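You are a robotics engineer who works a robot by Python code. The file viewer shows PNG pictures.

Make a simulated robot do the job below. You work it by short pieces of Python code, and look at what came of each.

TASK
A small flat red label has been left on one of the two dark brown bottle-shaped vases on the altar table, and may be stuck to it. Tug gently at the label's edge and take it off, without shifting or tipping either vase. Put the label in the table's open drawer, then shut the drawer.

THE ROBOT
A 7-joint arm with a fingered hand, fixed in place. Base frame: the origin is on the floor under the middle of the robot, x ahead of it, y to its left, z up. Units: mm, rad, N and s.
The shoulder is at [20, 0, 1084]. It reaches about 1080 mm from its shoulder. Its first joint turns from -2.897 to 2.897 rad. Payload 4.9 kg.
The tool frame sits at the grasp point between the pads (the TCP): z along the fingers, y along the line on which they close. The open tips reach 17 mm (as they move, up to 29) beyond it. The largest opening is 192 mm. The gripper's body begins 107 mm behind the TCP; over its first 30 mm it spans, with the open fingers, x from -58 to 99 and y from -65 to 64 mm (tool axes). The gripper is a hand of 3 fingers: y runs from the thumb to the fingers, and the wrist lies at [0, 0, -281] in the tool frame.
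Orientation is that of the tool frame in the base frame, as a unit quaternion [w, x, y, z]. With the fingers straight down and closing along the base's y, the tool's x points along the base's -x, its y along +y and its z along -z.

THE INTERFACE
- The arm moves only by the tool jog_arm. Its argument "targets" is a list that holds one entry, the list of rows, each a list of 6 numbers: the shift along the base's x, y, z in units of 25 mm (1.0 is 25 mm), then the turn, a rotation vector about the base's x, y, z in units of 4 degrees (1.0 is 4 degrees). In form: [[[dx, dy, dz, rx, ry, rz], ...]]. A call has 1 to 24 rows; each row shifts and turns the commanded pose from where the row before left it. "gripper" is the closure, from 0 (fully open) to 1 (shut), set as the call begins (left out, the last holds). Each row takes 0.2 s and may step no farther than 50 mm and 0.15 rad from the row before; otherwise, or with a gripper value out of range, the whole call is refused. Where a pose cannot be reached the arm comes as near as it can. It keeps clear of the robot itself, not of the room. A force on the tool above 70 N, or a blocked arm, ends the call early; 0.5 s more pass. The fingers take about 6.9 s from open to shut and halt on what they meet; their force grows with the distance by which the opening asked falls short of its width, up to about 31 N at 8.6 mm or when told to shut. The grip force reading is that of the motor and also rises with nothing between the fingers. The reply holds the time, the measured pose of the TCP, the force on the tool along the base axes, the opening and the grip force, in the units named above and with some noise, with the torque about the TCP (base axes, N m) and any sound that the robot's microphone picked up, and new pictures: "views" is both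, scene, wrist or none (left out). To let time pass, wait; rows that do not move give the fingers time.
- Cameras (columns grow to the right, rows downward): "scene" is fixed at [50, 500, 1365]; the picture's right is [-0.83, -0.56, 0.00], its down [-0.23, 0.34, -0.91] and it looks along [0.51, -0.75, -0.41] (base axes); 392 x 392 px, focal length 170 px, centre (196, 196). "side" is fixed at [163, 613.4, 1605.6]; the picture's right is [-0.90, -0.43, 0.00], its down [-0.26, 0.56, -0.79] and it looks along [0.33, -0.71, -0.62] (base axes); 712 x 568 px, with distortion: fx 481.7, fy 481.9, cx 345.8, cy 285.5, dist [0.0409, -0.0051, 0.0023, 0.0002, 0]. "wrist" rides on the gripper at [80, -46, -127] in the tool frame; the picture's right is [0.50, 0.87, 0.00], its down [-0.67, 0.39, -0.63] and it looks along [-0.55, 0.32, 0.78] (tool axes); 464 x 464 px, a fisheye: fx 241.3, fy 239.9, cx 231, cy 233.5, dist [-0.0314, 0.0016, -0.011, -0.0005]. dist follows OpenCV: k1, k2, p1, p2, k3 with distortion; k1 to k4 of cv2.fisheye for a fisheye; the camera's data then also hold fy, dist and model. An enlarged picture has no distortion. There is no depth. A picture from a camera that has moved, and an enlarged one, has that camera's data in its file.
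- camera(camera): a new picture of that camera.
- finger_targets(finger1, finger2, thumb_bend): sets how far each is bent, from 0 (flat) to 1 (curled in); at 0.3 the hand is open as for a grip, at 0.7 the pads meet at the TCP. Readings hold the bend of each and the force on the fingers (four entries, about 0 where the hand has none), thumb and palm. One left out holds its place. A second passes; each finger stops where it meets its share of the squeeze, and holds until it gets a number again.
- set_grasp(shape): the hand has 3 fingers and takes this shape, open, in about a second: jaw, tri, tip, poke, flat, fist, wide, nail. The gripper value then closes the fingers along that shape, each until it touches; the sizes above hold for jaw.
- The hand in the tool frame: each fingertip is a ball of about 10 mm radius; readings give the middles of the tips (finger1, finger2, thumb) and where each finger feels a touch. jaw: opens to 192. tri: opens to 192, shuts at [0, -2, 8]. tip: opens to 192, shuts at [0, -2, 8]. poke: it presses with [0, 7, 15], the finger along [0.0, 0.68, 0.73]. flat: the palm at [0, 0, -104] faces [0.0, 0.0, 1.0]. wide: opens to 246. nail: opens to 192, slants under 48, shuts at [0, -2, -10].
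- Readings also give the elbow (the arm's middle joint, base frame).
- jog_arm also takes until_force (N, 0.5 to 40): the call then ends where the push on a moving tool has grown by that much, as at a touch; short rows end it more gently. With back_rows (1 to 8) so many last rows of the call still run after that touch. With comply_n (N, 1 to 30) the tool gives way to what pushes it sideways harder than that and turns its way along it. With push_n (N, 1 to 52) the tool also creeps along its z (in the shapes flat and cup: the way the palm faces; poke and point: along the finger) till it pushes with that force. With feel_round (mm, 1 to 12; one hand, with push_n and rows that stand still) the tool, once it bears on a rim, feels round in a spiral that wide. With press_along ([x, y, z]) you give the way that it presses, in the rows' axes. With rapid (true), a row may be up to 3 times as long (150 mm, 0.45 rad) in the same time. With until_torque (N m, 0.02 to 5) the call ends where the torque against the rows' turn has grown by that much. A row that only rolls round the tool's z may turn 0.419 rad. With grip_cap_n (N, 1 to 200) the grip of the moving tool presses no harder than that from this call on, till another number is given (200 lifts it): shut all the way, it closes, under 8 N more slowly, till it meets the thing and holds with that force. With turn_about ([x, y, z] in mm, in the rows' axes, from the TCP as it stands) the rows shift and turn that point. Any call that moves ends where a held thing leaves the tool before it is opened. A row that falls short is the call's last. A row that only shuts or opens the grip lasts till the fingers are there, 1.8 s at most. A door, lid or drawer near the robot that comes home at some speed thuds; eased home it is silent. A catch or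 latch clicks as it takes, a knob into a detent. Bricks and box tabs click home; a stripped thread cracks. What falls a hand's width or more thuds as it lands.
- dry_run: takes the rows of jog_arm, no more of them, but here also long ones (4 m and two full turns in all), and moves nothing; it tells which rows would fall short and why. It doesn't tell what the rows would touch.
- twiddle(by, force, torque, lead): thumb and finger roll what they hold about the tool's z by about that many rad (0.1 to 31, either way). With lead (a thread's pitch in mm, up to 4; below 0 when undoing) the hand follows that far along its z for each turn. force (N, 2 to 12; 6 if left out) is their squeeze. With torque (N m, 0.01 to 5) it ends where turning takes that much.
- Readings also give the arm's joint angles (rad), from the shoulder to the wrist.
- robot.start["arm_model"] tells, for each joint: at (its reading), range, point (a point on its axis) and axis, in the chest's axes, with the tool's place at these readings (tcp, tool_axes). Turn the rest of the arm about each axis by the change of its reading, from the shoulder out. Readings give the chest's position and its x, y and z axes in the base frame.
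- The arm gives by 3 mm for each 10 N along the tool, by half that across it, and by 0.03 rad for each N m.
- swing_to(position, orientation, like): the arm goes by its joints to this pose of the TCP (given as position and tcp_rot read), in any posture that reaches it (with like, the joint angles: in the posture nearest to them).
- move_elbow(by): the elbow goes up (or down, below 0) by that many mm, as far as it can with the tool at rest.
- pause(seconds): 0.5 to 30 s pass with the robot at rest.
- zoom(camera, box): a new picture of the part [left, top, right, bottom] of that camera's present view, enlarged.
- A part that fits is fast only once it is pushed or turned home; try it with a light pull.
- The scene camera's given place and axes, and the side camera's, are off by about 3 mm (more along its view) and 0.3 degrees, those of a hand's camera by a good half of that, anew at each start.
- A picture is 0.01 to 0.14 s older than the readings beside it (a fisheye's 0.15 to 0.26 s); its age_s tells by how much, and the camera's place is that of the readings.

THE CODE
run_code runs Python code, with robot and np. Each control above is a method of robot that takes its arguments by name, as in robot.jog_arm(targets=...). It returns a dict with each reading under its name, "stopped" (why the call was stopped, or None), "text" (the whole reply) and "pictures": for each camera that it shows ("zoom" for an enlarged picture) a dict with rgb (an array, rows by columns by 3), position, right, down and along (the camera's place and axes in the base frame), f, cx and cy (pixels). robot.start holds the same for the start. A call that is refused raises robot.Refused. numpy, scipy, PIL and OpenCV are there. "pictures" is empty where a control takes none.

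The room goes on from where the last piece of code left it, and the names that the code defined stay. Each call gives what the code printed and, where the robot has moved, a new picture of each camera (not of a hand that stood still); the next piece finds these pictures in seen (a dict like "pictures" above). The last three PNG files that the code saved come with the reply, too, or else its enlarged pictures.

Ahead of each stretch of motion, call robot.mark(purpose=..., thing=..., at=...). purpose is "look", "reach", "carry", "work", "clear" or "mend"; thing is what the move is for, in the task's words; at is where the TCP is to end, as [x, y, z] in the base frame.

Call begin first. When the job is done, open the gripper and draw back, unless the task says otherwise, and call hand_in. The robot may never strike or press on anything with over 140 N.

Request:
begin()

```text
The code runs in /workdir/runs/start0.
time: 0.0
position: [333.6, -322.8, 1305.8]
tcp_rot: [0.0, 0.0, 1.0, 0.0]
ft_force: [-0.7, -0.2, 0.0]
wrist_torque: [0.01, 0.0, 0.01]
gripper_width: 191.6
gripper_force: 0.1
shape: jaw
bend: [0.3, 0.3, 0.3]
finger forces: [0.0, 0.0, 0.0, 0.1, 0.1, 0.1]
fingertips: [[91.0, 52.9, 7.8], [-90.7, 53.2, 7.8], [-0.5, -105.3, 7.7]]
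joint angles: [0.648, 0.035, -0.033, 1.321, 0.0, 1.819, -2.22]
elbow: [58.6, -27.7, 1444.9]
chest position: [1.1, 0.0, 1085.0]
chest axes: [[1.0, 0.0002, 0.0], [-0.0002, 1.0, 0.0], [0.0, 0.0, 1.0]]
at 0 s; pictures: scene, wrist, side
```

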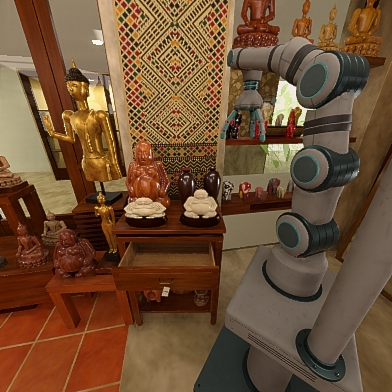

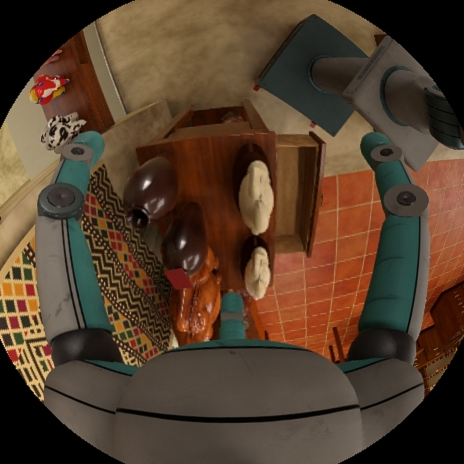

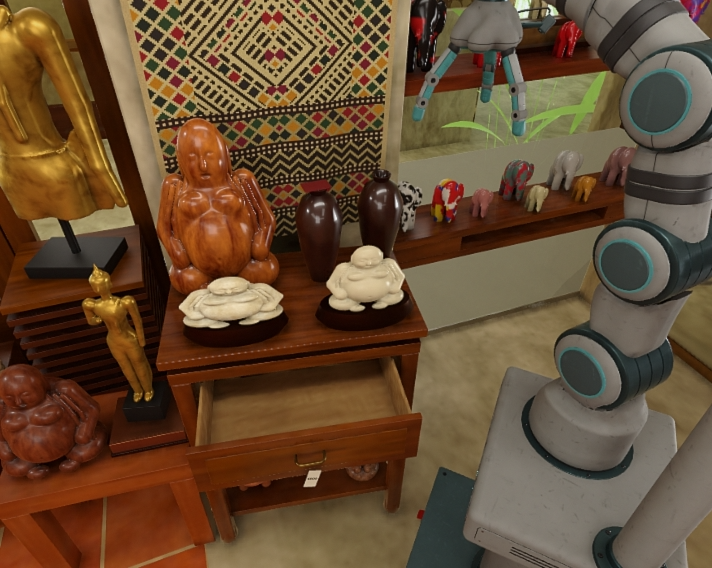

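```python
print(robot.start.keys())
for k,v in robot.start.items():
    if k!='pictures': print(k, v)
for k,p in robot.start['pictures'].items():
    print(k,{a:b for a,b in p.items() if a!='rgb'})
z1=robot.zoom(camera='side',box=[275,150,375,250])
z2=robot.zoom(camera='wrist',box=[135,225,225,315])
z3=robot.zoom(camera='scene',box=[165,150,230,215])
for z in (z1,z2,z3):
    print(z['text'])
    print({a:b for a,b in z['pictures']['zoom'].items() if a!='rgb'}, z['pictures']['zoom']['rgb'].shape)
```

```text
dict_keys(['stopped', 'text', 'time', 'position', 'tcp_rot', 'ft_force', 'wrist_torque', 'gripper_width', 'gripper_force', 'shape', 'bend', 'finger forces', 'fingertips', 'joint angles', 'elbow', 'chest position', 'chest axes', 'pictures', 'arm_model'])
stopped None
text time: 0.0
position: [333.6, -322.8, 1305.8]
tcp_rot: [0.0, 0.0, 1.0, 0.0]
ft_force: [-0.7, -0.2, 0.0]
wrist_torque: [0.01, 0.0, 0.01]
gripper_width: 191.6
gripper_force: 0.1
shape: jaw
bend: [0.3, 0.3, 0.3]
finger forces: [0.0, 0.0, 0.0, 0.1, 0.1, 0.1]
fingertips: [[91.0, 52.9, 7.8], [-90.7, 53.2, 7.8], [-0.5, -105.3, 7.7]]
joint angles: [0.648, 0.035, -0.033, 1.321, 0.0, 1.819, -2.22]
elbow: [58.6, -27.7, 1444.9]
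chest position: [1.1, 0.0, 1085.0]
chest axes: [[1.0, 0.0002, 0.0], [-0.0002, 1.0, 0.0], [0.0, 0.0, 1.0]]
time 0.0
position [333.6, -322.8, 1305.8]
tcp_rot [0.0, 0.0, 1.0, 0.0]
ft_force [-0.7, -0.2, 0.0]
wrist_torque [0.01, 0.0, 0.01]
gripper_width 191.6
gripper_force 0.1
shape jaw
bend [0.3, 0.3, 0.3]
finger forces [0.0, 0.0, 0.0, 0.1, 0.1, 0.1]
fingertips [[91.0, 52.9, 7.8], [-90.7, 53.2, 7.8], [-0.5, -105.3, 7.7]]
joint angles [0.648, 0.035, -0.033, 1.321, 0.0, 1.819, -2.22]
elbow [58.6, -27.7, 1444.9]
chest position [1.1, 0.0, 1085.0]
chest axes [[1.0, 0.0002, 0.0], [-0.0002, 1.0, 0.0], [0.0, 0.0, 1.0]]
arm_model {'at': [0.64839, 0.03508, -0.03351, 1.32104, 0.0, 1.81898, -2.21936], 'range': [[-2.86234, 2.86234], [-1.46608, 2.05949], [-0.45379, 1.65806], [0.03491, 2.56563], [-2.86234, 2.86234], [-2.00713, 2.00713], [-3.00197, 3.00197]], 'point': [[20.0, 0.0, -173.2], [20.0, 0.0, 0.2], [25.0, -3.8, 181.0], [56.8, -27.9, 361.8], [153.2, -101.0, 433.3], [333.3, -323.0, 503.7], [333.3, -323.0, 433.7]], 'axis': [[0.0, 0.0, -1.0], [0.6039, 0.7971, 0.0], [0.6039, 0.7971, 0.0], [0.6039, 0.7971, 0.0], [0.7726, -0.5854, 0.2457], [0.6039, 0.7971, 0.0], [0.0001, -0.0001, -1.0]], 'slides': [False, False, False, False, False, False, False], 'tcp': [333.3, -323.0, 222.6], 'tool_axes': [[-1.0, -0.0002, -0.0001], [-0.0002, 1.0, -0.0001], [0.0001, -0.0001, -1.0]]}
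scene {'position': array([  50.,  500., 1365.]), 'right': array([-0.8277, -0.5612,  0.    ]), 'down': array([-0.2327,  0.3432, -0.91  ]), 'along': array([ 0.5107, -0.7531, -0.4147]), 'f': 169.6, 'cx': 196.0, 'cy': 196.0, 'age_s': 0.088}
wrist {'position': array([ 254.5, -368.8, 1432.7]), 'right': array([-0.5003,  0.8658, -0.0011]), 'down': array([0.6704, 0.3881, 0.6324]), 'along': array([ 0.548 ,  0.3157, -0.7746]), 'f': 241.3, 'cx': 231.0, 'cy': 233.5, 'fy': 239.9, 'dist': array([-0.0314,  0.0016, -0.011 , -0.0005]), 'model': 'fisheye', 'age_s': 0.197}
side {'position': array([ 163. ,  613.4, 1605.6]), 'right': array([-0.9049, -0.4256,  0.    ]), 'down': array([-0.2635,  0.5601, -0.7854]), 'along': array([ 0.3343, -0.7107, -0.619 ]), 'f': 481.7, 'cx': 345.8, 'cy': 285.5, 'fy': 481.9, 'dist': array([ 0.0409, -0.0051,  0.0023,  0.0002,  0.    ]), 'model': 'radial', 'age_s': 0.09}
5.72 times; it has an f, cx and cy of its own
{'position': array([ 163. ,  613.4, 1605.6]), 'right': array([-0.9049, -0.4256,  0.    ]), 'down': array([-0.2635,  0.5601, -0.7854]), 'along': array([ 0.3343, -0.7107, -0.619 ]), 'f': 2756.4, 'cx': 474.7, 'cy': 774.0, 'age_s': 0.09} (571, 712, 3)
4.59 times; it has an f, cx and cy of its own
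{'position': array([ 254.5, -368.8, 1432.7]), 'right': array([-0.5003,  0.8658, -0.0011]), 'down': array([0.6704, 0.3881, 0.6324]), 'along': array([ 0.548 ,  0.3157, -0.7746]), 'f': 1108.1, 'cx': 491.3, 'cy': 43.0, 'age_s': 0.197} (464, 464, 3)
6.03 times; it has an f, cx and cy of its own
{'position': array([  50.,  500., 1365.]), 'right': array([-0.8277, -0.5612,  0.    ]), 'down': array([-0.2327,  0.3432, -0.91  ]), 'along': array([ 0.5107, -0.7531, -0.4147]), 'f': 1022.7, 'cx': 187.0, 'cy': 277.4, 'age_s': 0.088} (392, 392, 3)
at 0 s; pictures: 002_zoom.png, 003_zoom.png, 004_zoom.png
```

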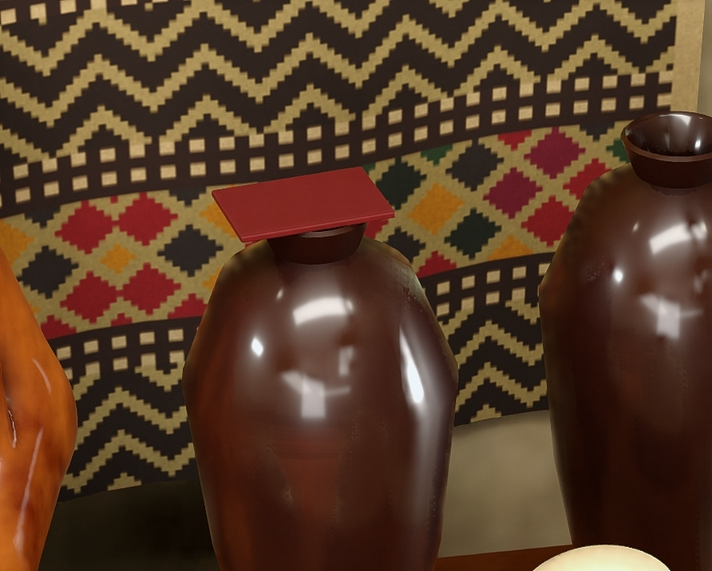

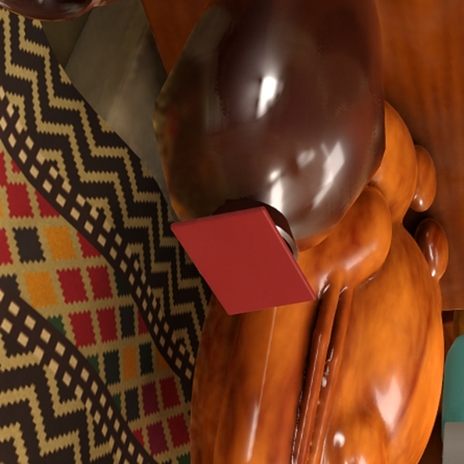

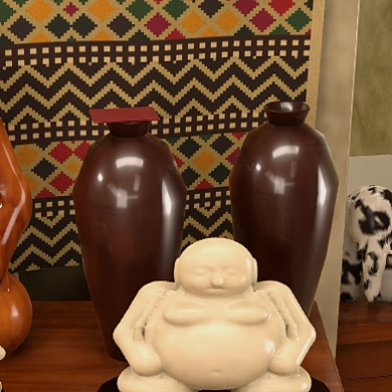

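```python
import cv2
from PIL import Image
from scipy.spatial.transform import Rotation as Rot
np.set_printoptions(precision=2,suppress=True,linewidth=150)
def ray(p,uv):
    u,v=uv
    f=p['f'];fy=p.get('fy',f)
    if 'dist' in p:
        K=np.array([[f,0,p['cx']],[0,fy,p['cy']],[0,0,1.]])
        pt=np.array([[[u,v]]],float)
        if p['model']=='fisheye': x,y=cv2.fisheye.undistortPoints(pt,K,np.array(p['dist'],float))[0,0]
        else: x,y=cv2.undistortPoints(pt,K,np.array(p['dist'],float))[0,0]
    else: x=(u-p['cx'])/f;y=(v-p['cy'])/fy
    d=np.array(p['right'])*x+np.array(p['down'])*y+np.array(p['along'])
    return np.array(p['position'],float),d/np.linalg.norm(d)
def tri(*obs):
    A=np.zeros((3,3));b=np.zeros(3);rs=[ray(p,uv) for p,uv in obs]
    for o,d in rs:
        M=np.eye(3)-np.outer(d,d);A+=M;b+=M@o
    X=np.linalg.solve(A,b)
    return X,np.array([np.linalg.norm(np.cross(X-o,d)) for o,d in rs])
def onz(p,uv,z):
    o,d=ray(p,uv);return o+d*(z-o[2])/d[2]
def proj(p,X):
    X=np.atleast_2d(np.array(X,float))-p['position']
    c=np.stack([X@p['right'],X@p['down'],X@p['along']],1)
    f=p['f'];fy=p.get('fy',f)
    K=np.array([[f,0,p['cx']],[0,fy,p['cy']],[0,0,1.]])
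    if 'dist' in p:
        if p['model']=='fisheye': return cv2.fisheye.projectPoints(c[None],np.zeros(3),np.zeros(3),K,np.array(p['dist'],float))[0][0]
        return cv2.projectPoints(c,np.zeros(3),np.zeros(3),K,np.array(p['dist'],float))[0][:,0]
    return np.stack([c[:,0]/c[:,2]*f+p['cx'],c[:,1]/c[:,2]*fy+p['cy']],1)
Z1,Z2,Z3=[z['pictures']['zoom'] for z in (z1,z2,z3)]
S0=robot.start['pictures']
L={}
for n,a,b,c in [('BL',(212,190),(230,314),(90,109)),('BR',(362,167),(171,224),(153,107)),('FR',(394,213),(263,208),(158,119)),('FL',(242,238),(316,298),(92,121))]:
    L[n]=tri((Z1,a),(Z2,b),(Z3,c))[0]
    print(n,tri((Z1,a),(Z2,b)),tri((Z1,a),(Z2,b),(Z3,c)))
for a,b in [('BL','BR'),('BR','FR'),('FR','FL'),('FL','BL')]:
    d=L[b]-L[a];print(a,b,np.linalg.norm(d),np.degrees(np.arctan2(d[1],d[0])))
z4=robot.zoom(camera='side',box=[150,300,450,540])
z5=robot.zoom(camera='wrist',box=[200,100,380,280])
z6=robot.zoom(camera='scene',box=[100,200,235,335])
Z4,Z5,Z6=[z['pictures']['zoom'] for z in (z4,z5,z6)]
```

```text
BL (array([ 691.04, -259.95, 1105.4 ]), array([1.09, 1.09])) (array([ 688.7 , -261.7 , 1102.66]), array([2.75, 4.93, 7.47]))
BR (array([ 646.55, -305.73, 1104.02]), array([0.56, 0.56])) (array([ 644.57, -307.32, 1101.1 ]), array([2.93, 4.37, 7.17]))
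FR (array([ 616.45, -274.61, 1104.05]), array([0.57, 0.57])) (array([ 615.04, -275.97, 1100.81]), array([2.67, 4.2 , 6.72]))
FL (array([ 660.29, -229.33, 1104.94]), array([0.92, 0.92])) (array([ 659.01, -230.58, 1102.06]), array([2.02, 4.18, 6.11]))
BL BR 63.49805666303473 -134.05424202286792
BR FR 43.06311161645033 133.28345255169197
FR FL 63.20775781664098 45.91713997692313
FL BL 43.022519774126614 -46.34126169477894
at 0 s; pictures: 005_zoom.png, 006_zoom.png, 007_zoom.png
```

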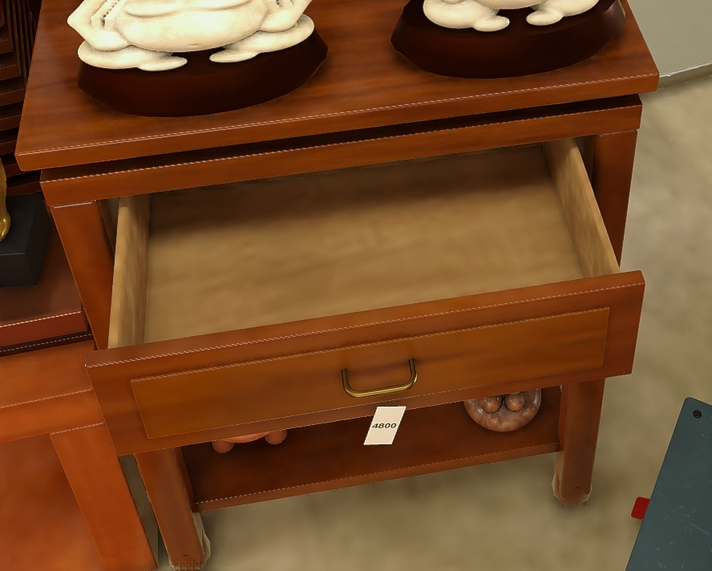

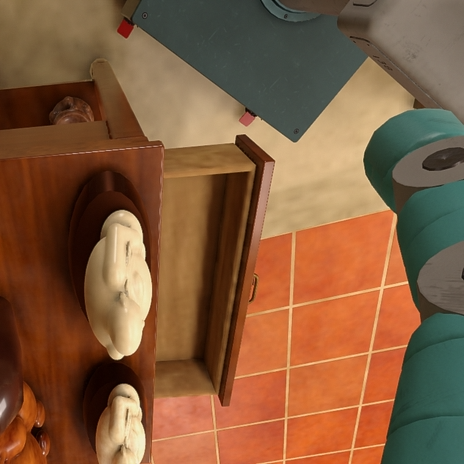

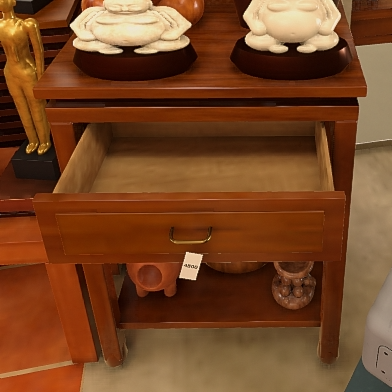

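```python
P={}
def T(n,*obs):
    X,e=tri(*obs);P[n]=X;print(n,X,e)
T('tabFR',(Z4,(659,72)),(Z5,(161,146)),(Z6,(367,86)))
T('tabFR2',(Z4,(659,72)),(Z5,(161,146)))
T('tabFL',(Z4,(16,154)),(Z6,(33,88)))
T('drFR',(Z4,(645,283)),(Z5,(275,161)),(Z6,(345,198)))
T('drFR2',(Z4,(645,283)),(Z5,(275,161)))
T('drFL',(Z4,(86,366)),(Z5,(229,406)),(Z6,(33,200)))
T('drFL2',(Z4,(86,366)),(Z5,(229,406)))
T('drFRb',(Z4,(641,270)),(Z5,(266,162)),(Z6,(343,191)))
T('drFLb',(Z4,(87,351)),(Z5,(222,405)),(Z6,(37,193)))
T('drFRlow',(Z4,(632,373)),(Z5,(245,135)),(Z6,(337,260)))
T('drFLlow',(Z4,(118,456)),(Z6,(49,263)))
T('handle',(Z4,(381,392)),(Z5,(255,287)),(Z6,(191,241)))
z7=robot.zoom(camera='side',box=[140,100,440,360])
z8=robot.zoom(camera='wrist',box=[100,140,300,340])
z9=robot.zoom(camera='scene',box=[115,130,235,250])
Z7,Z8,Z9=[z['pictures']['zoom'] for z in (z7,z8,z9)]
```

```text
tabFR [ 333.67 -195.45  841.39] [4.13 1.4  4.79]
tabFR2 [ 335.19 -195.31  845.25] [1.13 1.13]
tabFL [835.7  138.67 828.34] [0.29 0.29]
drFR [281.81 -20.28 756.72] [3.74 0.86 3.96]
drFR2 [283.27 -20.86 759.85] [1.23 1.23]
drFL [676.2  254.66 758.38] [1.52 2.83 4.24]
drFL2 [677.19 255.07 760.66] [0.52 0.52]
drFRb [289.53 -30.56 757.87] [3.87 0.65 3.65]
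drFLb [684.3  242.77 756.9 ] [2.68 1.24 3.54]
drFRlow [283.24 -19.45 615.86] [3.78 0.37 3.68]
drFLlow [683.99 251.15 603.62] [1.28 1.28]
handle [461.24 140.62 699.99] [3.54 1.13 4.25]
at 0 s; pictures: 008_zoom.png, 009_zoom.png, 010_zoom.png
```

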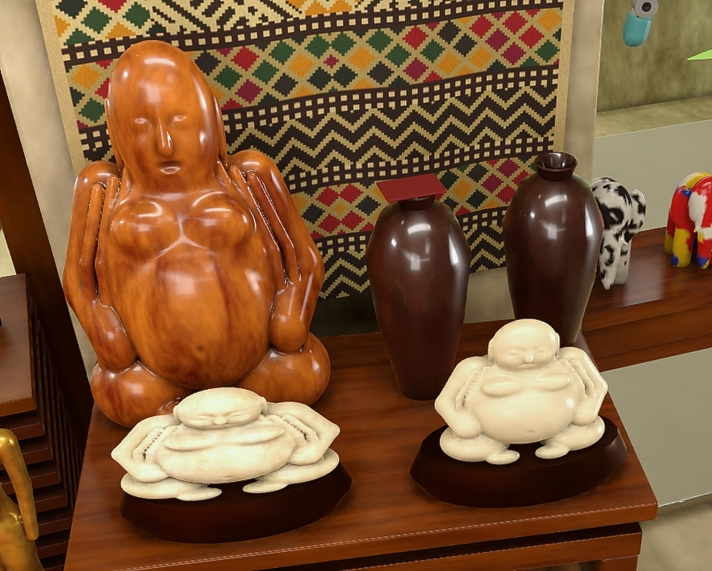

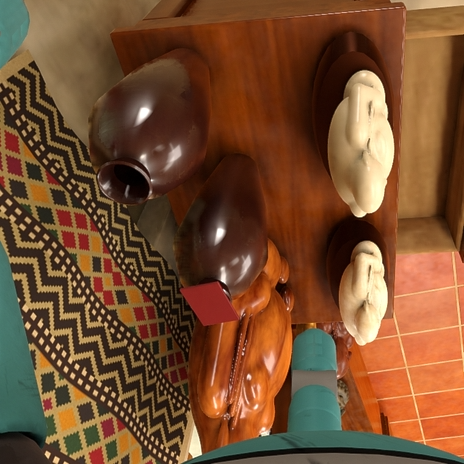

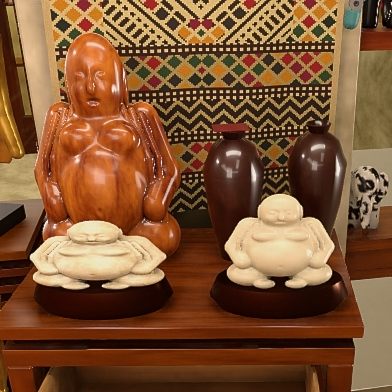

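```python
T('v2mouth',(Z7,(555.5,161)),(Z8,(123.5,182)))
T('v2mouth3',(Z7,(555.5,161)),(Z8,(123.5,182)),(Z9,(318.5,123)))
def up(p,box,s,name):
    im=Image.fromarray(p['rgb']).crop(box);im=im.resize((im.width*s,im.height*s),Image.BICUBIC)
    a=(np.array(im)/255.)**0.65*255
    Image.fromarray(a.astype(np.uint8)).save(name)
up(Z1,(180,140,470,400),3,'a.png')
up(Z2,(140,130,340,330),4,'b.png')
up(Z3,(60,80,200,220),6,'c.png')
```

```text
v2mouth [ 543.77 -397.01 1098.87] [0.55 0.55]
v2mouth3 [ 542.35 -398.56 1095.88] [3.52 2.9  6.12]
at 0 s; pictures: a.png, b.png, c.png
```

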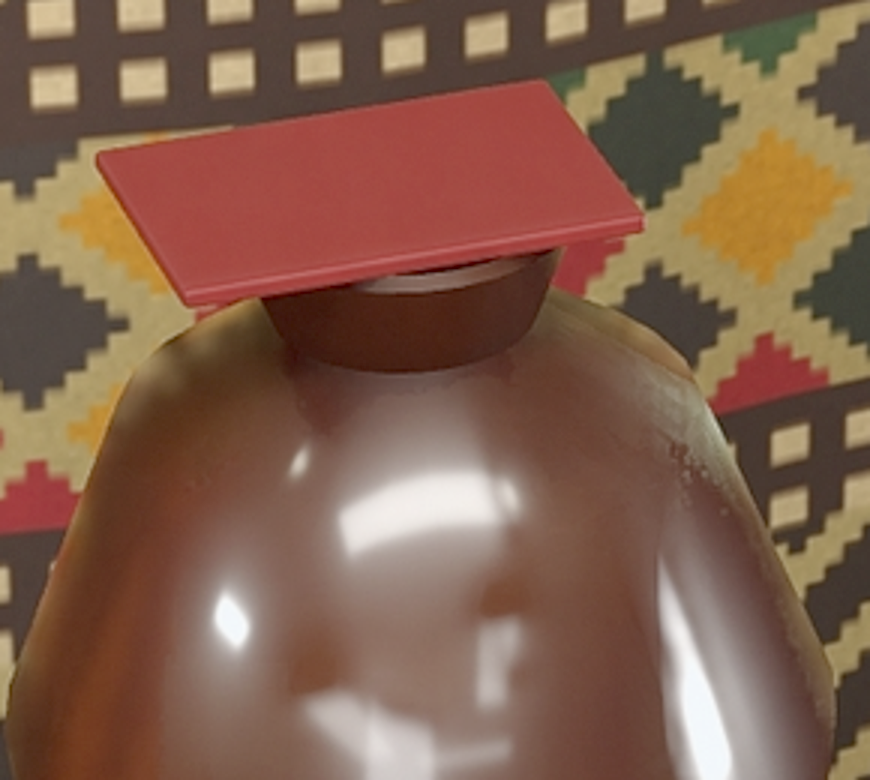

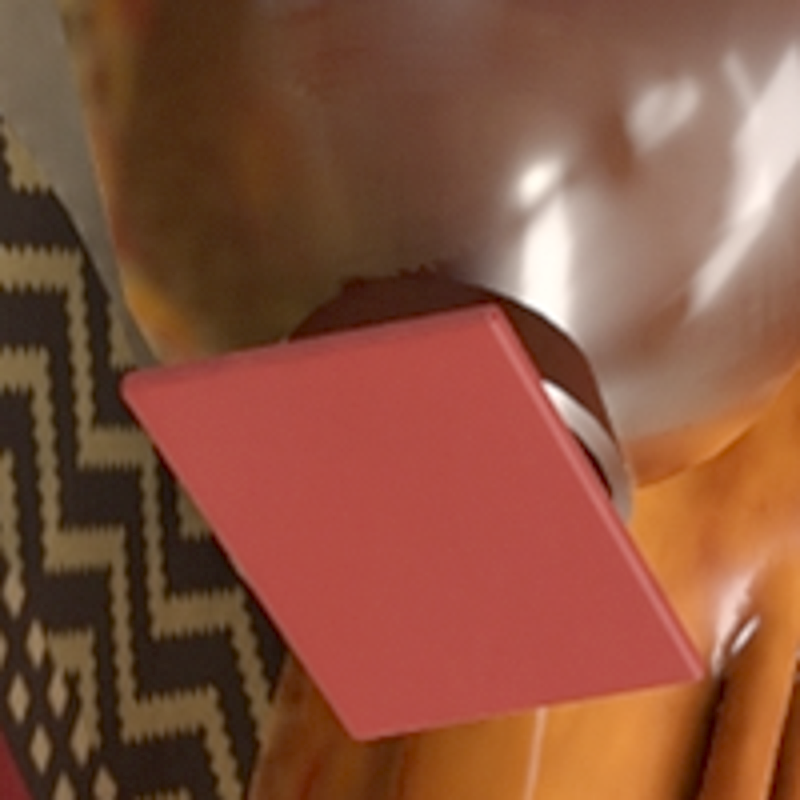

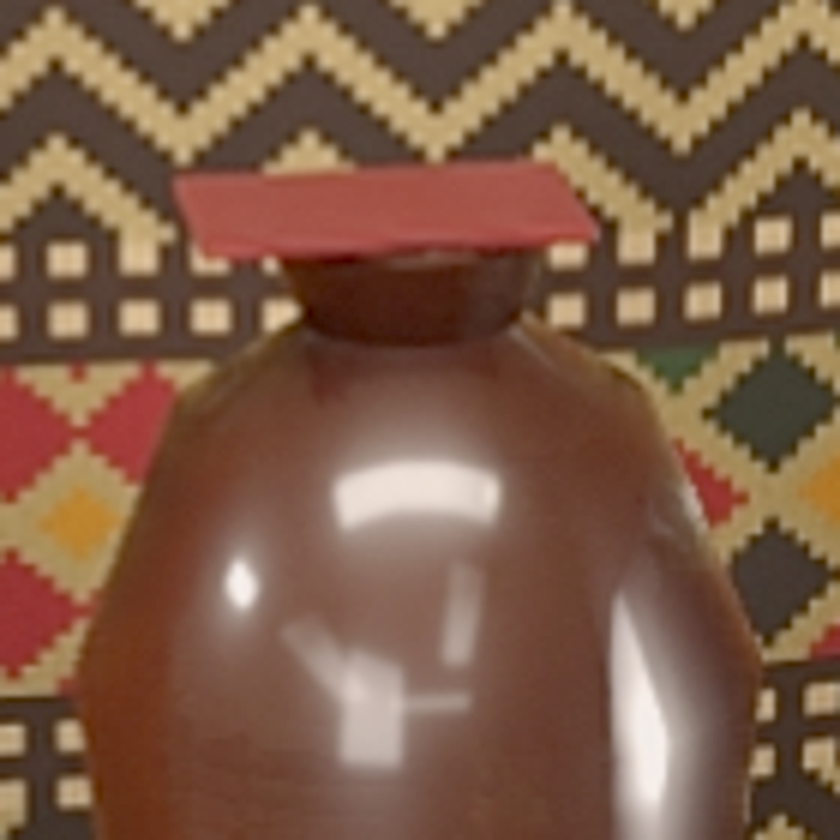

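```python
from scipy.optimize import least_squares
A_=lambda x,y:(180+(x+.5)/3-.5,140+(y+.5)/3-.5)
B_=lambda x,y:(140+(x+.5)/4-.5,130+(y+.5)/4-.5)
C_=lambda x,y:(60+(x+.5)/6-.5,80+(y+.5)/6-.5)
for n,a,b in [('BL',(96,151),(358,741)),('BR',(545,79),(122,393)),('FR',(644,216),(495,321)),('FL',(187,292),(704,680))]:
    L[n],e=tri((Z1,A_(*a)),(Z2,B_(*b)));print(n,L[n],e)
Lc=np.mean(list(L.values()),0);print('centre',Lc)
e1=(L['BL']-L['BR']+L['FL']-L['FR'])/2;e2=(L['FL']-L['BL']+L['FR']-L['BR'])/2
print(np.linalg.norm(e1),np.degrees(np.arctan2(e1[1],e1[0])),np.linalg.norm(e2),np.degrees(np.arctan2(e2[1],e2[0])))
print('FR low',tri((Z1,A_(643,230)),(Z2,B_(497,305))))
ra=[(400,293),(450,290),(500,280),(540,263),(360,292)]
rb=[(545,380),(580,405),(610,440),(630,480),(631,520),(241,570)]
def res(q):
    r=[]
    for p,f,pts in ((Z1,A_,ra),(Z2,B_,rb)):
        for pt in pts: r.append(np.linalg.norm(onz(p,f(*pt),q[2])[:2]-q[:2])-q[3])
    return r
s=least_squares(res,[650,-270,1100,21]);print(s.x,s.fun)
V=s.x[:3].copy()
a1=e1/np.linalg.norm(e1);a2=e2/np.linalg.norm(e2)
print('mouth in label axes',(V-Lc)@a1,(V-Lc)@a2)
def prof(p,uv):
    o,d=ray(p,uv);t=((V-o)[:2]@d[:2])/(d[:2]@d[:2]);X=o+t*d
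    return np.array([np.cross(d[:2]/np.linalg.norm(d[:2]),(X-V)[:2]),X[2]])
for pt in [(280,260),(545,255),(305,315),(522,312),(180,398),(640,385),(78,680),(760,680),(385,208)]: print('scene',pt,prof(Z3,C_(*pt)))
for pt in [(260,298),(561,250),(128,385),(695,375),(8,700),(833,680)]: print('side',pt,prof(Z1,A_(*pt)))
u=np.array([np.cos(np.radians(35)),np.sin(np.radians(35)),0]);nn=np.array([-u[1],u[0],0])
T('bud head',(Z7,(158,45)),(Z9,(91,34)))
T('bud nose',(Z7,(166,150)),(Z9,(92,82)))
T('bud sh',(Z7,(250,155)),(Z9,(148,104)),(Z8,(213,405)))
T('bud elbow',(Z7,(322,260)),(Z9,(179,170)))
T('ivory1',(Z7,(524,325)),(Z9,(280,196)),(Z8,(380,150)))
T('ivory2',(Z7,(220,392)),(Z9,(95,222)),(Z8,(377,290)))
for k in ['bud head','bud nose','bud sh','bud elbow','ivory1','ivory2','v2mouth','tabFR2','drFR2','drFL2','drFRb','handle']: print(k,np.array([(P[k]-V)@u,(P[k]-V)@nn,P[k][2]]))
print('table back right',(onz(Z8,(111,34),843)-V)@nn)
```

```text
BL [ 691.42 -260.12 1105.46] [1.31 1.31]
BR [ 647.04 -305.43 1105.04] [1.15 1.15]
FR [ 616.24 -274.29 1104.97] [0.73 0.73]
FL [ 660.37 -229.3  1105.57] [1.13 1.13]
centre [ 653.77 -267.29 1105.26]
63.2252821882663 45.571685859162315 43.77339436318543 134.95176225090466
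FR low (array([ 616.42, -274.43, 1102.72]), array([0.6, 0.6]))
[ 653.73 -272.37 1099.16   26.55] [-0.31  0.49  1.11  1.11 -0.72 -1.37 -0.89 -0.47  0.32  0.79 -0.06]
mouth in label axes -3.7039343673269407 -3.5689360622672446
scene (280, 260) [  13.18 1086.49]
scene (545, 255) [ -30.2  1086.71]
scene (305, 315) [   9.39 1077.1 ]
scene (522, 312) [ -26.27 1077.08]
scene (180, 398) [  30.39 1063.63]
scene (640, 385) [ -45.59 1064.64]
scene (78, 680) [  49.37 1015.37]
scene (760, 680) [ -65.42 1013.26]
scene (385, 208) [  -4.2  1094.84]
side (260, 298) [  17.26 1085.76]
side (561, 250) [ -23.44 1091.63]
side (128, 385) [  35.69 1073.87]
side (695, 375) [ -41.2  1072.91]
side (8, 700) [  54.99 1026.87]
side (833, 680) [ -59.76 1025.99]
bud head [ 861.01 -161.39 1253.65] [0.41 0.41]
bud nose [ 825.57 -114.68 1178.86] [6.35 6.35]
bud sh [ 794.38 -203.16 1136.49] [ 7.99 10.52  3.29]
bud elbow [ 764.83 -254.76  995.67] [0.14 0.14]
ivory1 [ 465.99 -174.75 1029.41] [19.46 12.83 32.07]
ivory2 [702.06  -4.05 982.79] [23.89 16.08 39.6 ]
bud head [ 233.46  -27.99 1253.65]
bud nose [ 231.21   30.6  1178.86]
bud sh [ 154.91  -23.98 1136.49]
bud elbow [101.11 -49.3  995.67]
ivory1 [ -97.79  187.64 1029.41]
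ivory2 [193.49 192.07 982.79]
v2mouth [-161.56  -39.03 1098.87]
tabFR2 [-216.73  245.82  845.25]
drFR2 [-159.2   418.51  759.85]
drFL2 [321.75 418.59 760.66]
drFRb [-159.64  406.97  757.87]
handle [ 79.2  448.71 699.99]
table back right -119.58466209865809
at 0 s; pictures: none, as the robot has not moved
```

```python
h1=robot.zoom(camera='side',box=[390,0,570,150]);h2=robot.zoom(camera='scene',box=[200,60,290,150]);h3=robot.zoom(camera='wrist',box=[180,260,280,360])
H1,H2,H3=[z['pictures']['zoom'] for z in (h1,h2,h3)]
def pose(r):
    w,x,y,z=r['tcp_rot'];return np.array(r['position'],float),Rot.from_quat([x,y,z,w])
def tips(r):
    p,R=pose(r);return p+R.apply(np.array(r['fingertips']))
t=tips(robot.start);print(t)
for H in (H1,H2,H3): print(proj(H,t))
print(proj(S0['wrist'],t))
```

```text
[[ 242.6 -269.9 1298. ]
 [ 424.3 -269.6 1298. ]
 [ 334.1 -428.1 1298.1]]
[[511.72 486.47]
 [130.   428.96]
 [386.1  361.77]]
[[267.86 332.85]
 [ 95.53 323.93]
 [224.65 318.11]]
[[ 910.51 -508.16]
 [ 240.9   172.82]
 [-431.85 -507.73]]
[[372.   149.79]
 [232.11 301.83]
 [ 90.93 149.7 ]]
at 0 s; pictures: 011_zoom.png, 012_zoom.png, 013_zoom.png
```

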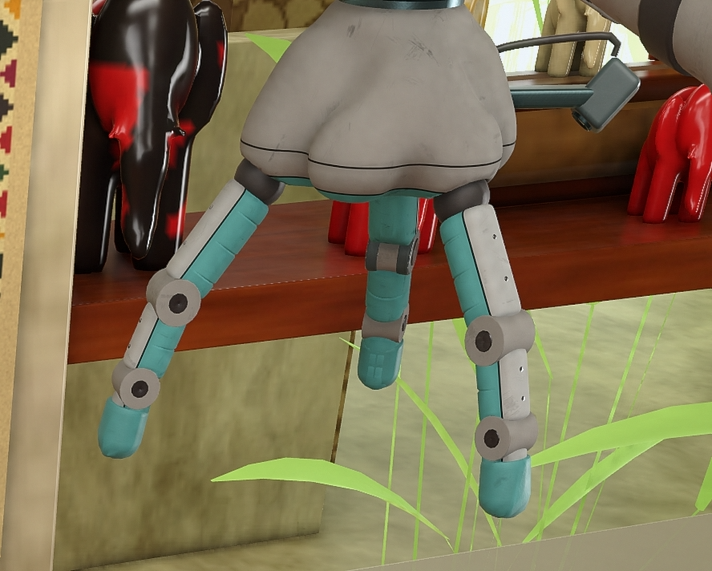

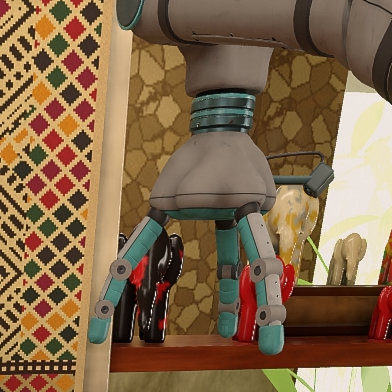

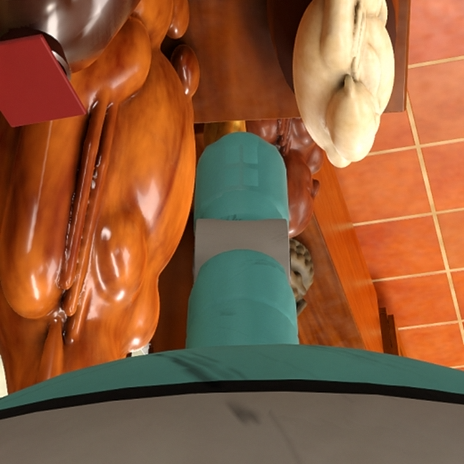

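```python
def Rdown(deg):
    y=np.array([np.cos(np.radians(deg)),np.sin(np.radians(deg)),0]);z=np.array([0,0,-1.]);return Rot.from_matrix(np.stack([np.cross(y,z),y,z],1))
def rows_from(ps,Rs):
    return [list(map(float,np.r_[(ps[i+1]-ps[i])/25,np.degrees((Rs[i+1]*Rs[i].inv()).as_rotvec())/4])) for i in range(len(ps)-1)]
def ease(N):
    t=np.linspace(0,1,N+1);return t*t*(3-2*t)
def line(p0,R0,p1,R1,N,smooth=True):
    s=ease(N) if smooth else np.linspace(0,1,N+1);rv=(R1*R0.inv()).as_rotvec()
    return rows_from([p0+(p1-p0)*k for k in s],[Rot.from_rotvec(rv*k)*R0 for k in s])
cp,cR=pose(robot.start)
Rg=Rdown(45.3)
ph=Lc+a1*4.5;ph[2]=1172
rows=line(cp,cR,ph,Rg,22)
print(ph);print(robot.dry_run(targets=[rows])['text'])
```

```text
[ 656.92 -264.07 1172.  ]
every row is in reach
fingertips at the last pose, as now bent (base frame): [[629.0, -163.0, 1165.0], [759.0, -291.0, 1165.0], [582.0, -340.0, 1165.0]]
at 0 s; pictures: scene, wrist, side
```

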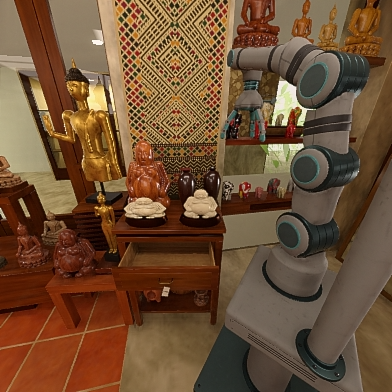

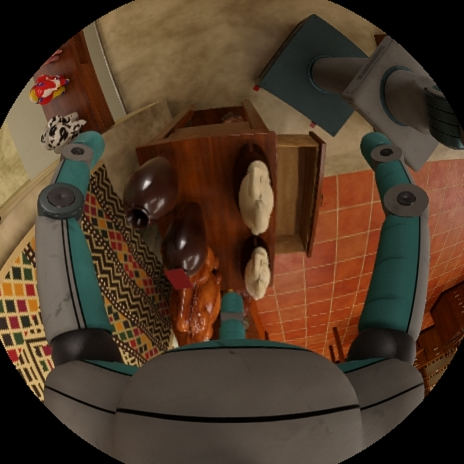

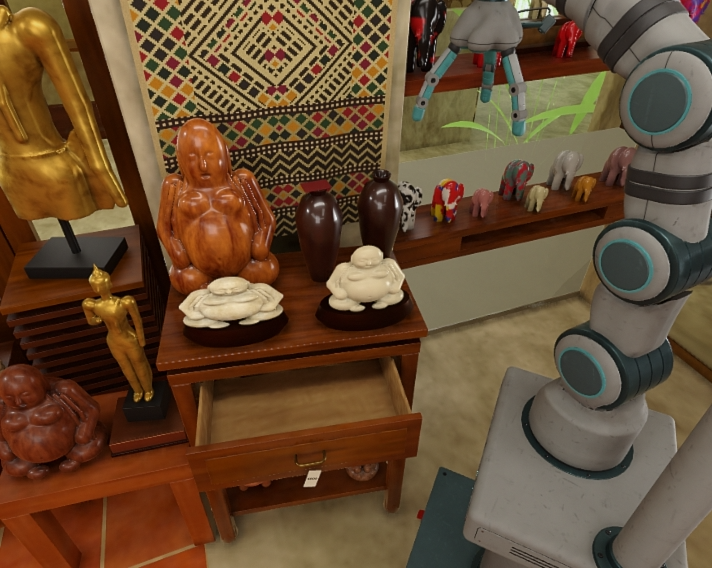

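```python
X,e=tri((Z1,(548,160)),(Z8,(56,221)));print('wall',X,e,(X-V)@nn)
robot.mark(purpose='reach',thing='red label',at=[657,-264,1122])
r=robot.jog_arm(targets=[rows],gripper=0.6,views='wrist');cp,cR=ph.copy(),Rg
print(r['text']);r_h=r
```

```text
wall [ 633.67 -443.36 1064.81] [16.71 16.71] -128.55998945108504
time: 4.9
position: [656.2, -263.2, 1173.7]
tcp_rot: [-0.002, 0.381, 0.925, 0.001]
ft_force: [0.8, 0.4, -0.6]
wrist_torque: [-0.02, 0.0, -0.01]
gripper_width: 76.4
gripper_force: 0.1
shape: jaw
bend: [0.54, 0.54, 0.54]
finger forces: [0.0, 0.1, 0.0, 0.1, 0.1, 0.0]
fingertips: [[41.7, 24.6, 7.5], [-42.5, 24.3, 6.6], [-0.4, -48.0, 8.2]]
joint angles: [0.295, 0.86, -0.106, 0.553, 0.002, 1.836, -1.084]
elbow: [296.4, -85.0, 1309.1]
joints allow a turn about the tool's z of: [4.014, -1.92]
chest position: [1.2, 0.0, 1085.0]
chest axes: [[1.0, 0.0002, -0.0001], [-0.0002, 1.0, 0.0], [0.0001, 0.0, 1.0]]
at 5 s; pictures: scene, wrist, side
```

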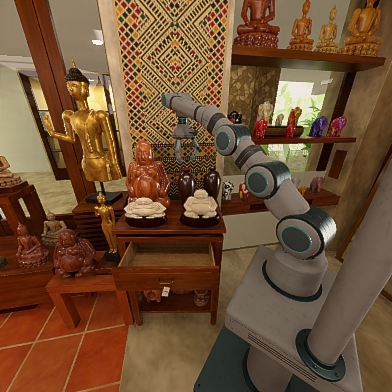

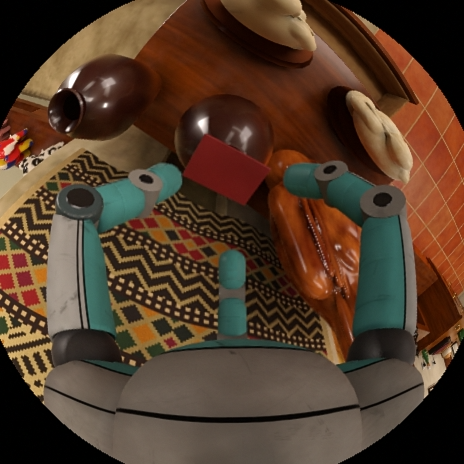

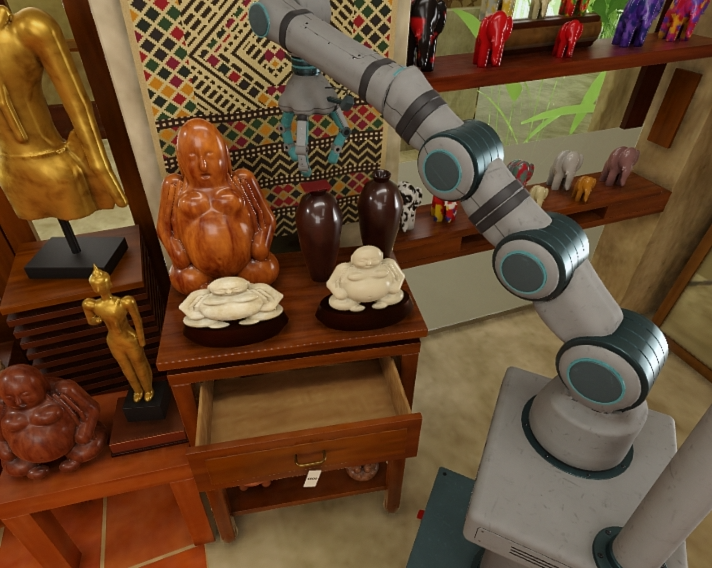

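```python
W1=seen['wrist']
g1=robot.zoom(camera='wrist',box=[145,100,320,300]);g2=robot.zoom(camera='side',box=[275,125,365,220]);g3=robot.zoom(camera='scene',box=[160,125,225,190])
G1,G2,G3=[z['pictures']['zoom'] for z in (g1,g2,g3)]
print(g1['text'],g1.keys())
print({a:b for a,b in G1.items() if a!='rgb'})
t=tips(r_h);print(t)
for H in (G1,G2,G3): print(proj(H,t)); print(proj(H,np.array(list(L.values()))))
```

```text
1.98 times; it has an f, cx and cy of its own dict_keys(['stopped', 'text', '1.98 times; it has an f, cx and cy of its own', 'pictures'])
{'position': array([ 569.5, -241.1, 1300. ]), 'right': array([0.26, 0.97, 0.  ]), 'down': array([ 0.75, -0.2 ,  0.63]), 'along': array([ 0.61, -0.16, -0.78]), 'f': 477.2, 'cx': 227.8, 'cy': 320.0, 'age_s': 0.204}
[[ 643.9  -216.34 1166.39]
 [ 703.47 -275.86 1166.92]
 [ 622.65 -297.53 1165.48]]
[[367.8  210.42]
 [228.61 379.18]
 [ 92.57 210.26]]
[[253.42 263.  ]
 [129.8  201.82]
 [174.48 110.95]
 [307.36 187.69]]
[[278.1  265.1 ]
 [214.85 172.6 ]
 [434.75 192.51]]
[[231.99 347.08]
 [389.92 322.28]
 [425.21 371.33]
 [264.08 397.03]]
[[118.1  203.44]
 [109.26 184.75]
 [189.42 191.96]]
[[111.22 251.65]
 [174.8  248.81]
 [181.48 260.34]
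 [115.82 263.22]]
at 5 s; pictures: 018_zoom.png, 019_zoom.png, 020_zoom.png
```

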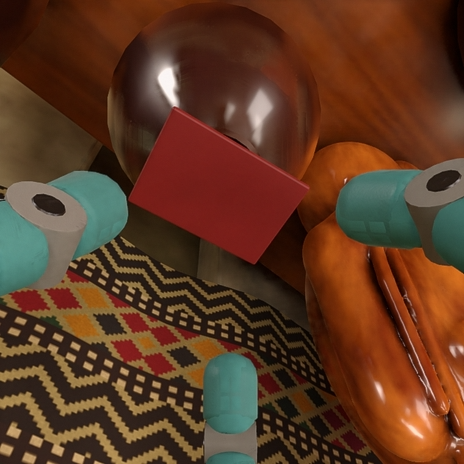

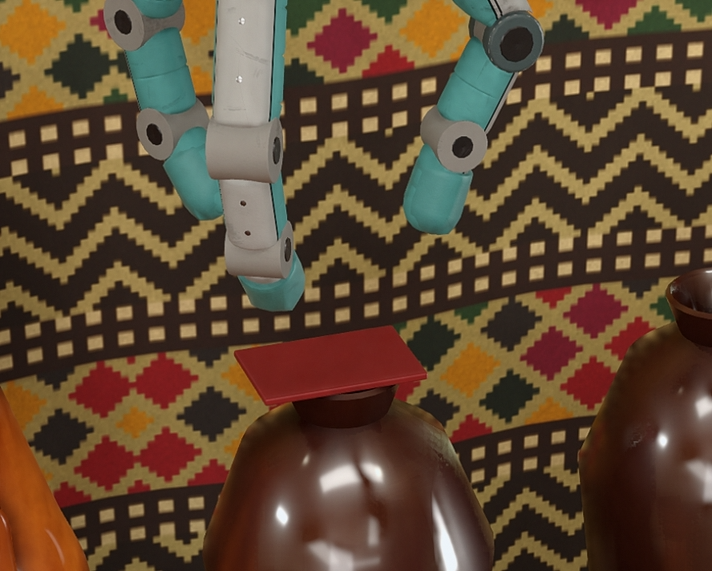

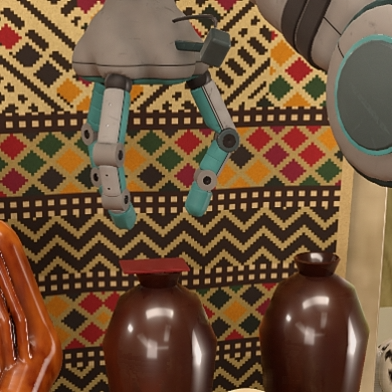

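```python
k1=robot.zoom(camera='wrist',box=[175,120,275,220]);k2=robot.zoom(camera='wrist',box=[55,130,190,250]);k3=robot.zoom(camera='wrist',box=[275,130,410,250])
K1,K2,K3=[z['pictures']['zoom'] for z in (k1,k2,k3)]
for K in (K1,K2,K3,G1,W1,r_h['pictures']['wrist']): print(K['position'],K['along']*100,K['right']*100,K['f'],K['cx'],K['cy'])
```

```text
[ 569.5 -241.1 1300. ] [ 60.96 -15.91 -77.66] [25.62 96.66  0.3 ] 983.5 259.8 519.3
[ 569.5 -241.1 1300. ] [ 60.96 -15.91 -77.66] [25.62 96.66  0.3 ] 544.8 557.6 373.1
[ 569.5 -241.1 1300. ] [ 60.96 -15.91 -77.66] [25.62 96.66  0.3 ] 534.2 -99.1 372.2
[ 569.5 -241.1 1300. ] [ 60.96 -15.91 -77.66] [25.62 96.66  0.3 ] 477.2 227.8 320.0
[ 569.5 -241.1 1300. ] [ 60.96 -15.91 -77.66] [25.62 96.66  0.3 ] 241.3 231.0 233.5
[ 569.5 -241.1 1300. ] [ 60.96 -15.91 -77.66] [25.62 96.66  0.3 ] 241.3 231.0 233.5
at 5 s; pictures: 021_zoom.png, 022_zoom.png, 023_zoom.png
```

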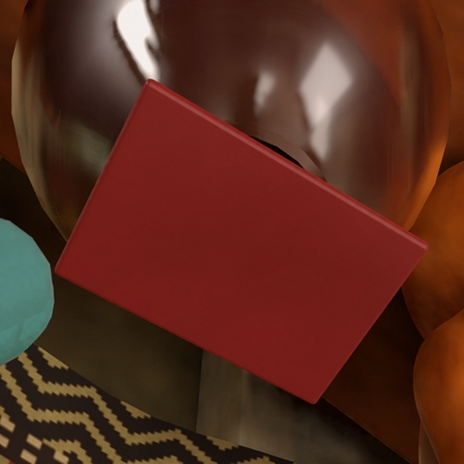

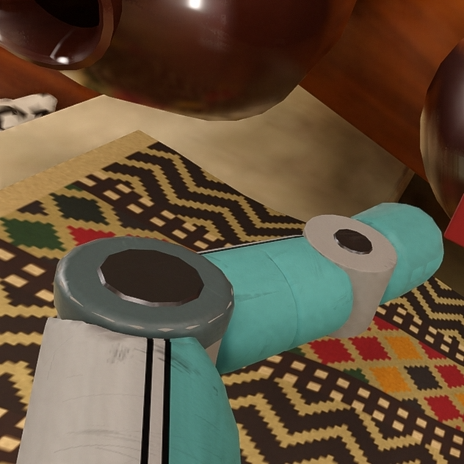

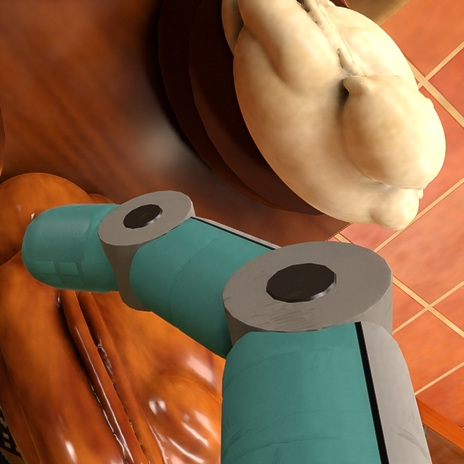

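```python
poses={'s':pose(robot.start),'h':pose(r_h)}
# (point, camera, pose key, picture, pixel, sigma px)
OB=[]
def add(n,*l):
    for cam,pk,p,uv,s in l: OB.append((n,cam,pk,p,np.array(uv,float),s))
for n,a,b,c,k in [('BL',(96,151),(358,741),(173,176),(316.5,404)),('BR',(545,79),(122,393),(555,159),(53.5,271.5)),('FR',(644,216),(495,321),(598,229),(147.5,84)),('FL',(187,292),(704,680),(200,245),(428,252))]:
    add(n,('side',0,Z1,A_(*a),1),('wrist','s',Z2,B_(*b),1),('scene',0,Z3,C_(*c),1),('wrist','h',K1,k,1.5))
add('tD',('wrist','h',K2,(353,239.5),1),('side',0,G2,(463,147.5),1),('scene',0,G3,(206.5,180.5),1))
add('tK',('wrist','h',K2,(151,274.5),2),('side',0,G2,(517,44),1),('scene',0,G3,(229,141.5),1))
add('f1D',('wrist','h',K3,(142,215),1),('side',0,G2,(287.5,250),1))
add('f1K',('wrist','h',K3,(300,281.5),2),('side',0,G2,(277,151),1))
add('tabFR',('side',0,Z4,(659,72),1.5),('wrist','s',Z5,(161,146),1.5),('scene',0,Z6,(367,86),1.5))
add('drFR',('side',0,Z4,(645,283),1.5),('wrist','s',Z5,(275,161),1.5),('scene',0,Z6,(345,198),1.5))
add('drFL',('side',0,Z4,(86,366),1.5),('wrist','s',Z5,(229,406),1.5),('scene',0,Z6,(33,200),1.5))
add('drFRlow',('side',0,Z4,(632,373),1.5),('wrist','s',Z5,(245,135),1.5),('scene',0,Z6,(337,260),1.5))
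add('handle',('side',0,Z4,(381,392),2),('wrist','s',Z5,(255,287),2),('scene',0,Z6,(191,241),2))
add('v2',('side',0,Z7,(555.5,161),1.5),('wrist','s',Z8,(123.5,182),1.5),('scene',0,Z9,(318.5,123),1.5),('wrist','h',W1,(64,111),1.5))
def corr(p,cam,pk,q,pe):
    p=dict(p);dp,dr=q[cam][:3],Rot.from_rotvec(q[cam][3:])
    if cam=='wrist':
        P0,R0=poses[pk];dr=R0*dr*R0.inv();pos=p['position']+R0.apply(dp)
        e=pe.get(pk,np.zeros(6));Re=Rot.from_rotvec(e[3:]);pos=P0+e[:3]+Re.apply(pos-P0);dr=Re*dr
    else: pos=p['position']+dp
    p['position']=pos
    for k in('right','down','along'):p[k]=dr.apply(np.array(p[k]))
    return p
def bundle():
    global Q,PE,PT
    names=list(dict.fromkeys(o[0] for o in OB));pks=list(poses)
    X0=[tri(*[(o[3],o[4]) for o in OB if o[0]==n])[0] for n in names]
    def un(x):
        q={c:x[6*i:6*i+6]*np.r_[[1]*3,[1e-3]*3] for i,c in enumerate(('side','scene','wrist'))}
        pe={k:x[18+6*i:24+6*i]*np.r_[[1]*3,[1e-3]*3] for i,k in enumerate(pks)}
        return q,pe,dict(zip(names,x[18+6*len(pks):].reshape(-1,3)))
    def f(x):
        q,pe,pt=un(x);r=[]
        for n,cam,pk,p,uv,s in OB: r+=list((proj(corr(p,cam,pk,q,pe),pt[n])[0]-uv)/s)
        for c in q:
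            k=0.55 if c=='wrist' else 1
            r+=list(q[c][:3]/(3*k))+list(q[c][3:]/(0.005*k))
        for k in pe: r+=list(pe[k][:3]/0.3)+list(pe[k][3:]/0.001)
        return np.array(r)
    s=least_squares(f,np.r_[np.zeros(18+6*len(pks)),np.ravel(X0)]);Q,PE,PT=un(s.x)
    sd=np.sqrt(np.diag(np.linalg.inv(s.jac.T@s.jac)))[18+6*len(pks):].reshape(-1,3)
    print('rms',np.sqrt(np.mean(s.fun**2)),'max',np.abs(s.fun).max())
    for c in Q: print(c,Q[c][:3],np.degrees(Q[c][3:]))
    for n,d in zip(names,sd): print(n,PT[n],d)
bundle()
def labelpose():
    c=np.mean([PT[k] for k in L],0);e1=(PT['BL']-PT['BR']+PT['FL']-PT['FR'])/2;e2=(PT['FL']-PT['BL']+PT['FR']-PT['BR'])/2
    print(c,np.linalg.norm(e1),np.degrees(np.arctan2(e1[1],e1[0])),np.linalg.norm(e2),np.degrees(np.arctan2(e2[1],e2[0])));return c,e1,e2
Lc2,e1,e2=labelpose()
P0,R0=poses['h']
for k in ('tD','tK','f1D','f1K'):
    x=R0.inv().apply(PT[k]-P0);d=np.array([0,-1,0]) if k[0]=='t' else np.array([.866,.5,0])
    print(k,x,'radial',x@d,'lat',np.cross(d,x)[2])
for cam,H in (('wrist',G1),('side',G2),('scene',G3)): print(proj(corr(H,cam,'h',Q,PE),tips(r_h)))
for cam,H in (('wrist',H3),('side',H1),('scene',H2)): print(proj(corr(H,cam,'s',Q,PE),tips(robot.start)))
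```

```text
rms 0.4919371691689106 max 1.5323894078261304
side [-1.85  0.51  1.18] [-0.06 -0.33 -0.12]
scene [0.87 1.43 3.91] [-0.39 -0.25  0.22]
wrist [-2.53 -0.55  1.54] [ 0.09 -0.1  -0.05]
BL [ 690.25 -261.69 1109.3 ] [1.13 1.2  1.85]
BR [ 645.42 -306.83 1109.1 ] [1.04 1.16 1.86]
FR [ 615.47 -276.27 1108.61] [1.   1.17 1.81]
FL [ 660.27 -231.64 1108.97] [1.08 1.2  1.8 ]
tD [ 609.57 -298.93 1189.43] [1.   1.27 1.81]
tK [ 594.22 -312.8  1225.34] [1.04 1.53 1.84]
f1D [ 630.68 -203.73 1184.61] [1.04 1.22 1.64]
f1K [ 627.05 -193.62 1224.68] [1.04 1.25 1.59]
tabFR [ 337.22 -197.69  846.98] [1.58 2.12 2.89]
drFR [286.03 -23.48 760.04] [1.73 2.27 3.2 ]
drFL [680.72 252.29 761.57] [2.88 2.16 3.87]
drFRlow [286.99 -23.   620.25] [1.94 2.52 4.03]
handle [466.61 138.07 702.34] [2.49 2.63 4.49]
v2 [ 541.77 -396.76 1103.78] [1.39 1.5  2.24]
[ 652.85 -269.11 1109.  ] 63.423855435000426 45.04826188529513 42.622748665322696 134.67265984515222
tD [  8.01 -58.2  -15.72] radial 58.198873668363724 lat 8.008151685334774
tK [  9.29 -78.85 -51.63] radial 78.84527390734647 lat 9.291963466593598
f1D [ 60.05  24.24 -10.64] radial 64.12629486284864 lat -9.029956800469495
f1K [ 69.92  28.88 -50.66] radial 74.99619328123819 lat -9.949873500090145
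[[377.21 206.86]
 [233.69 378.38]
 [ 97.23 206.13]]
[[274.88 278.54]
 [211.58 186.6 ]
 [430.95 205.29]]
[[124.02 216.13]
 [115.14 197.24]
 [194.96 204.57]]
[[ 939.19 -519.99]
 [ 248.6   172.58]
 [-429.95 -521.62]]
[[506.16 491.48]
 [125.32 436.17]
 [380.7  367.72]]
[[271.05 343.93]
 [ 99.29 334.48]
 [227.82 328.46]]
at 5 s; pictures: none, as the robot has not moved
```

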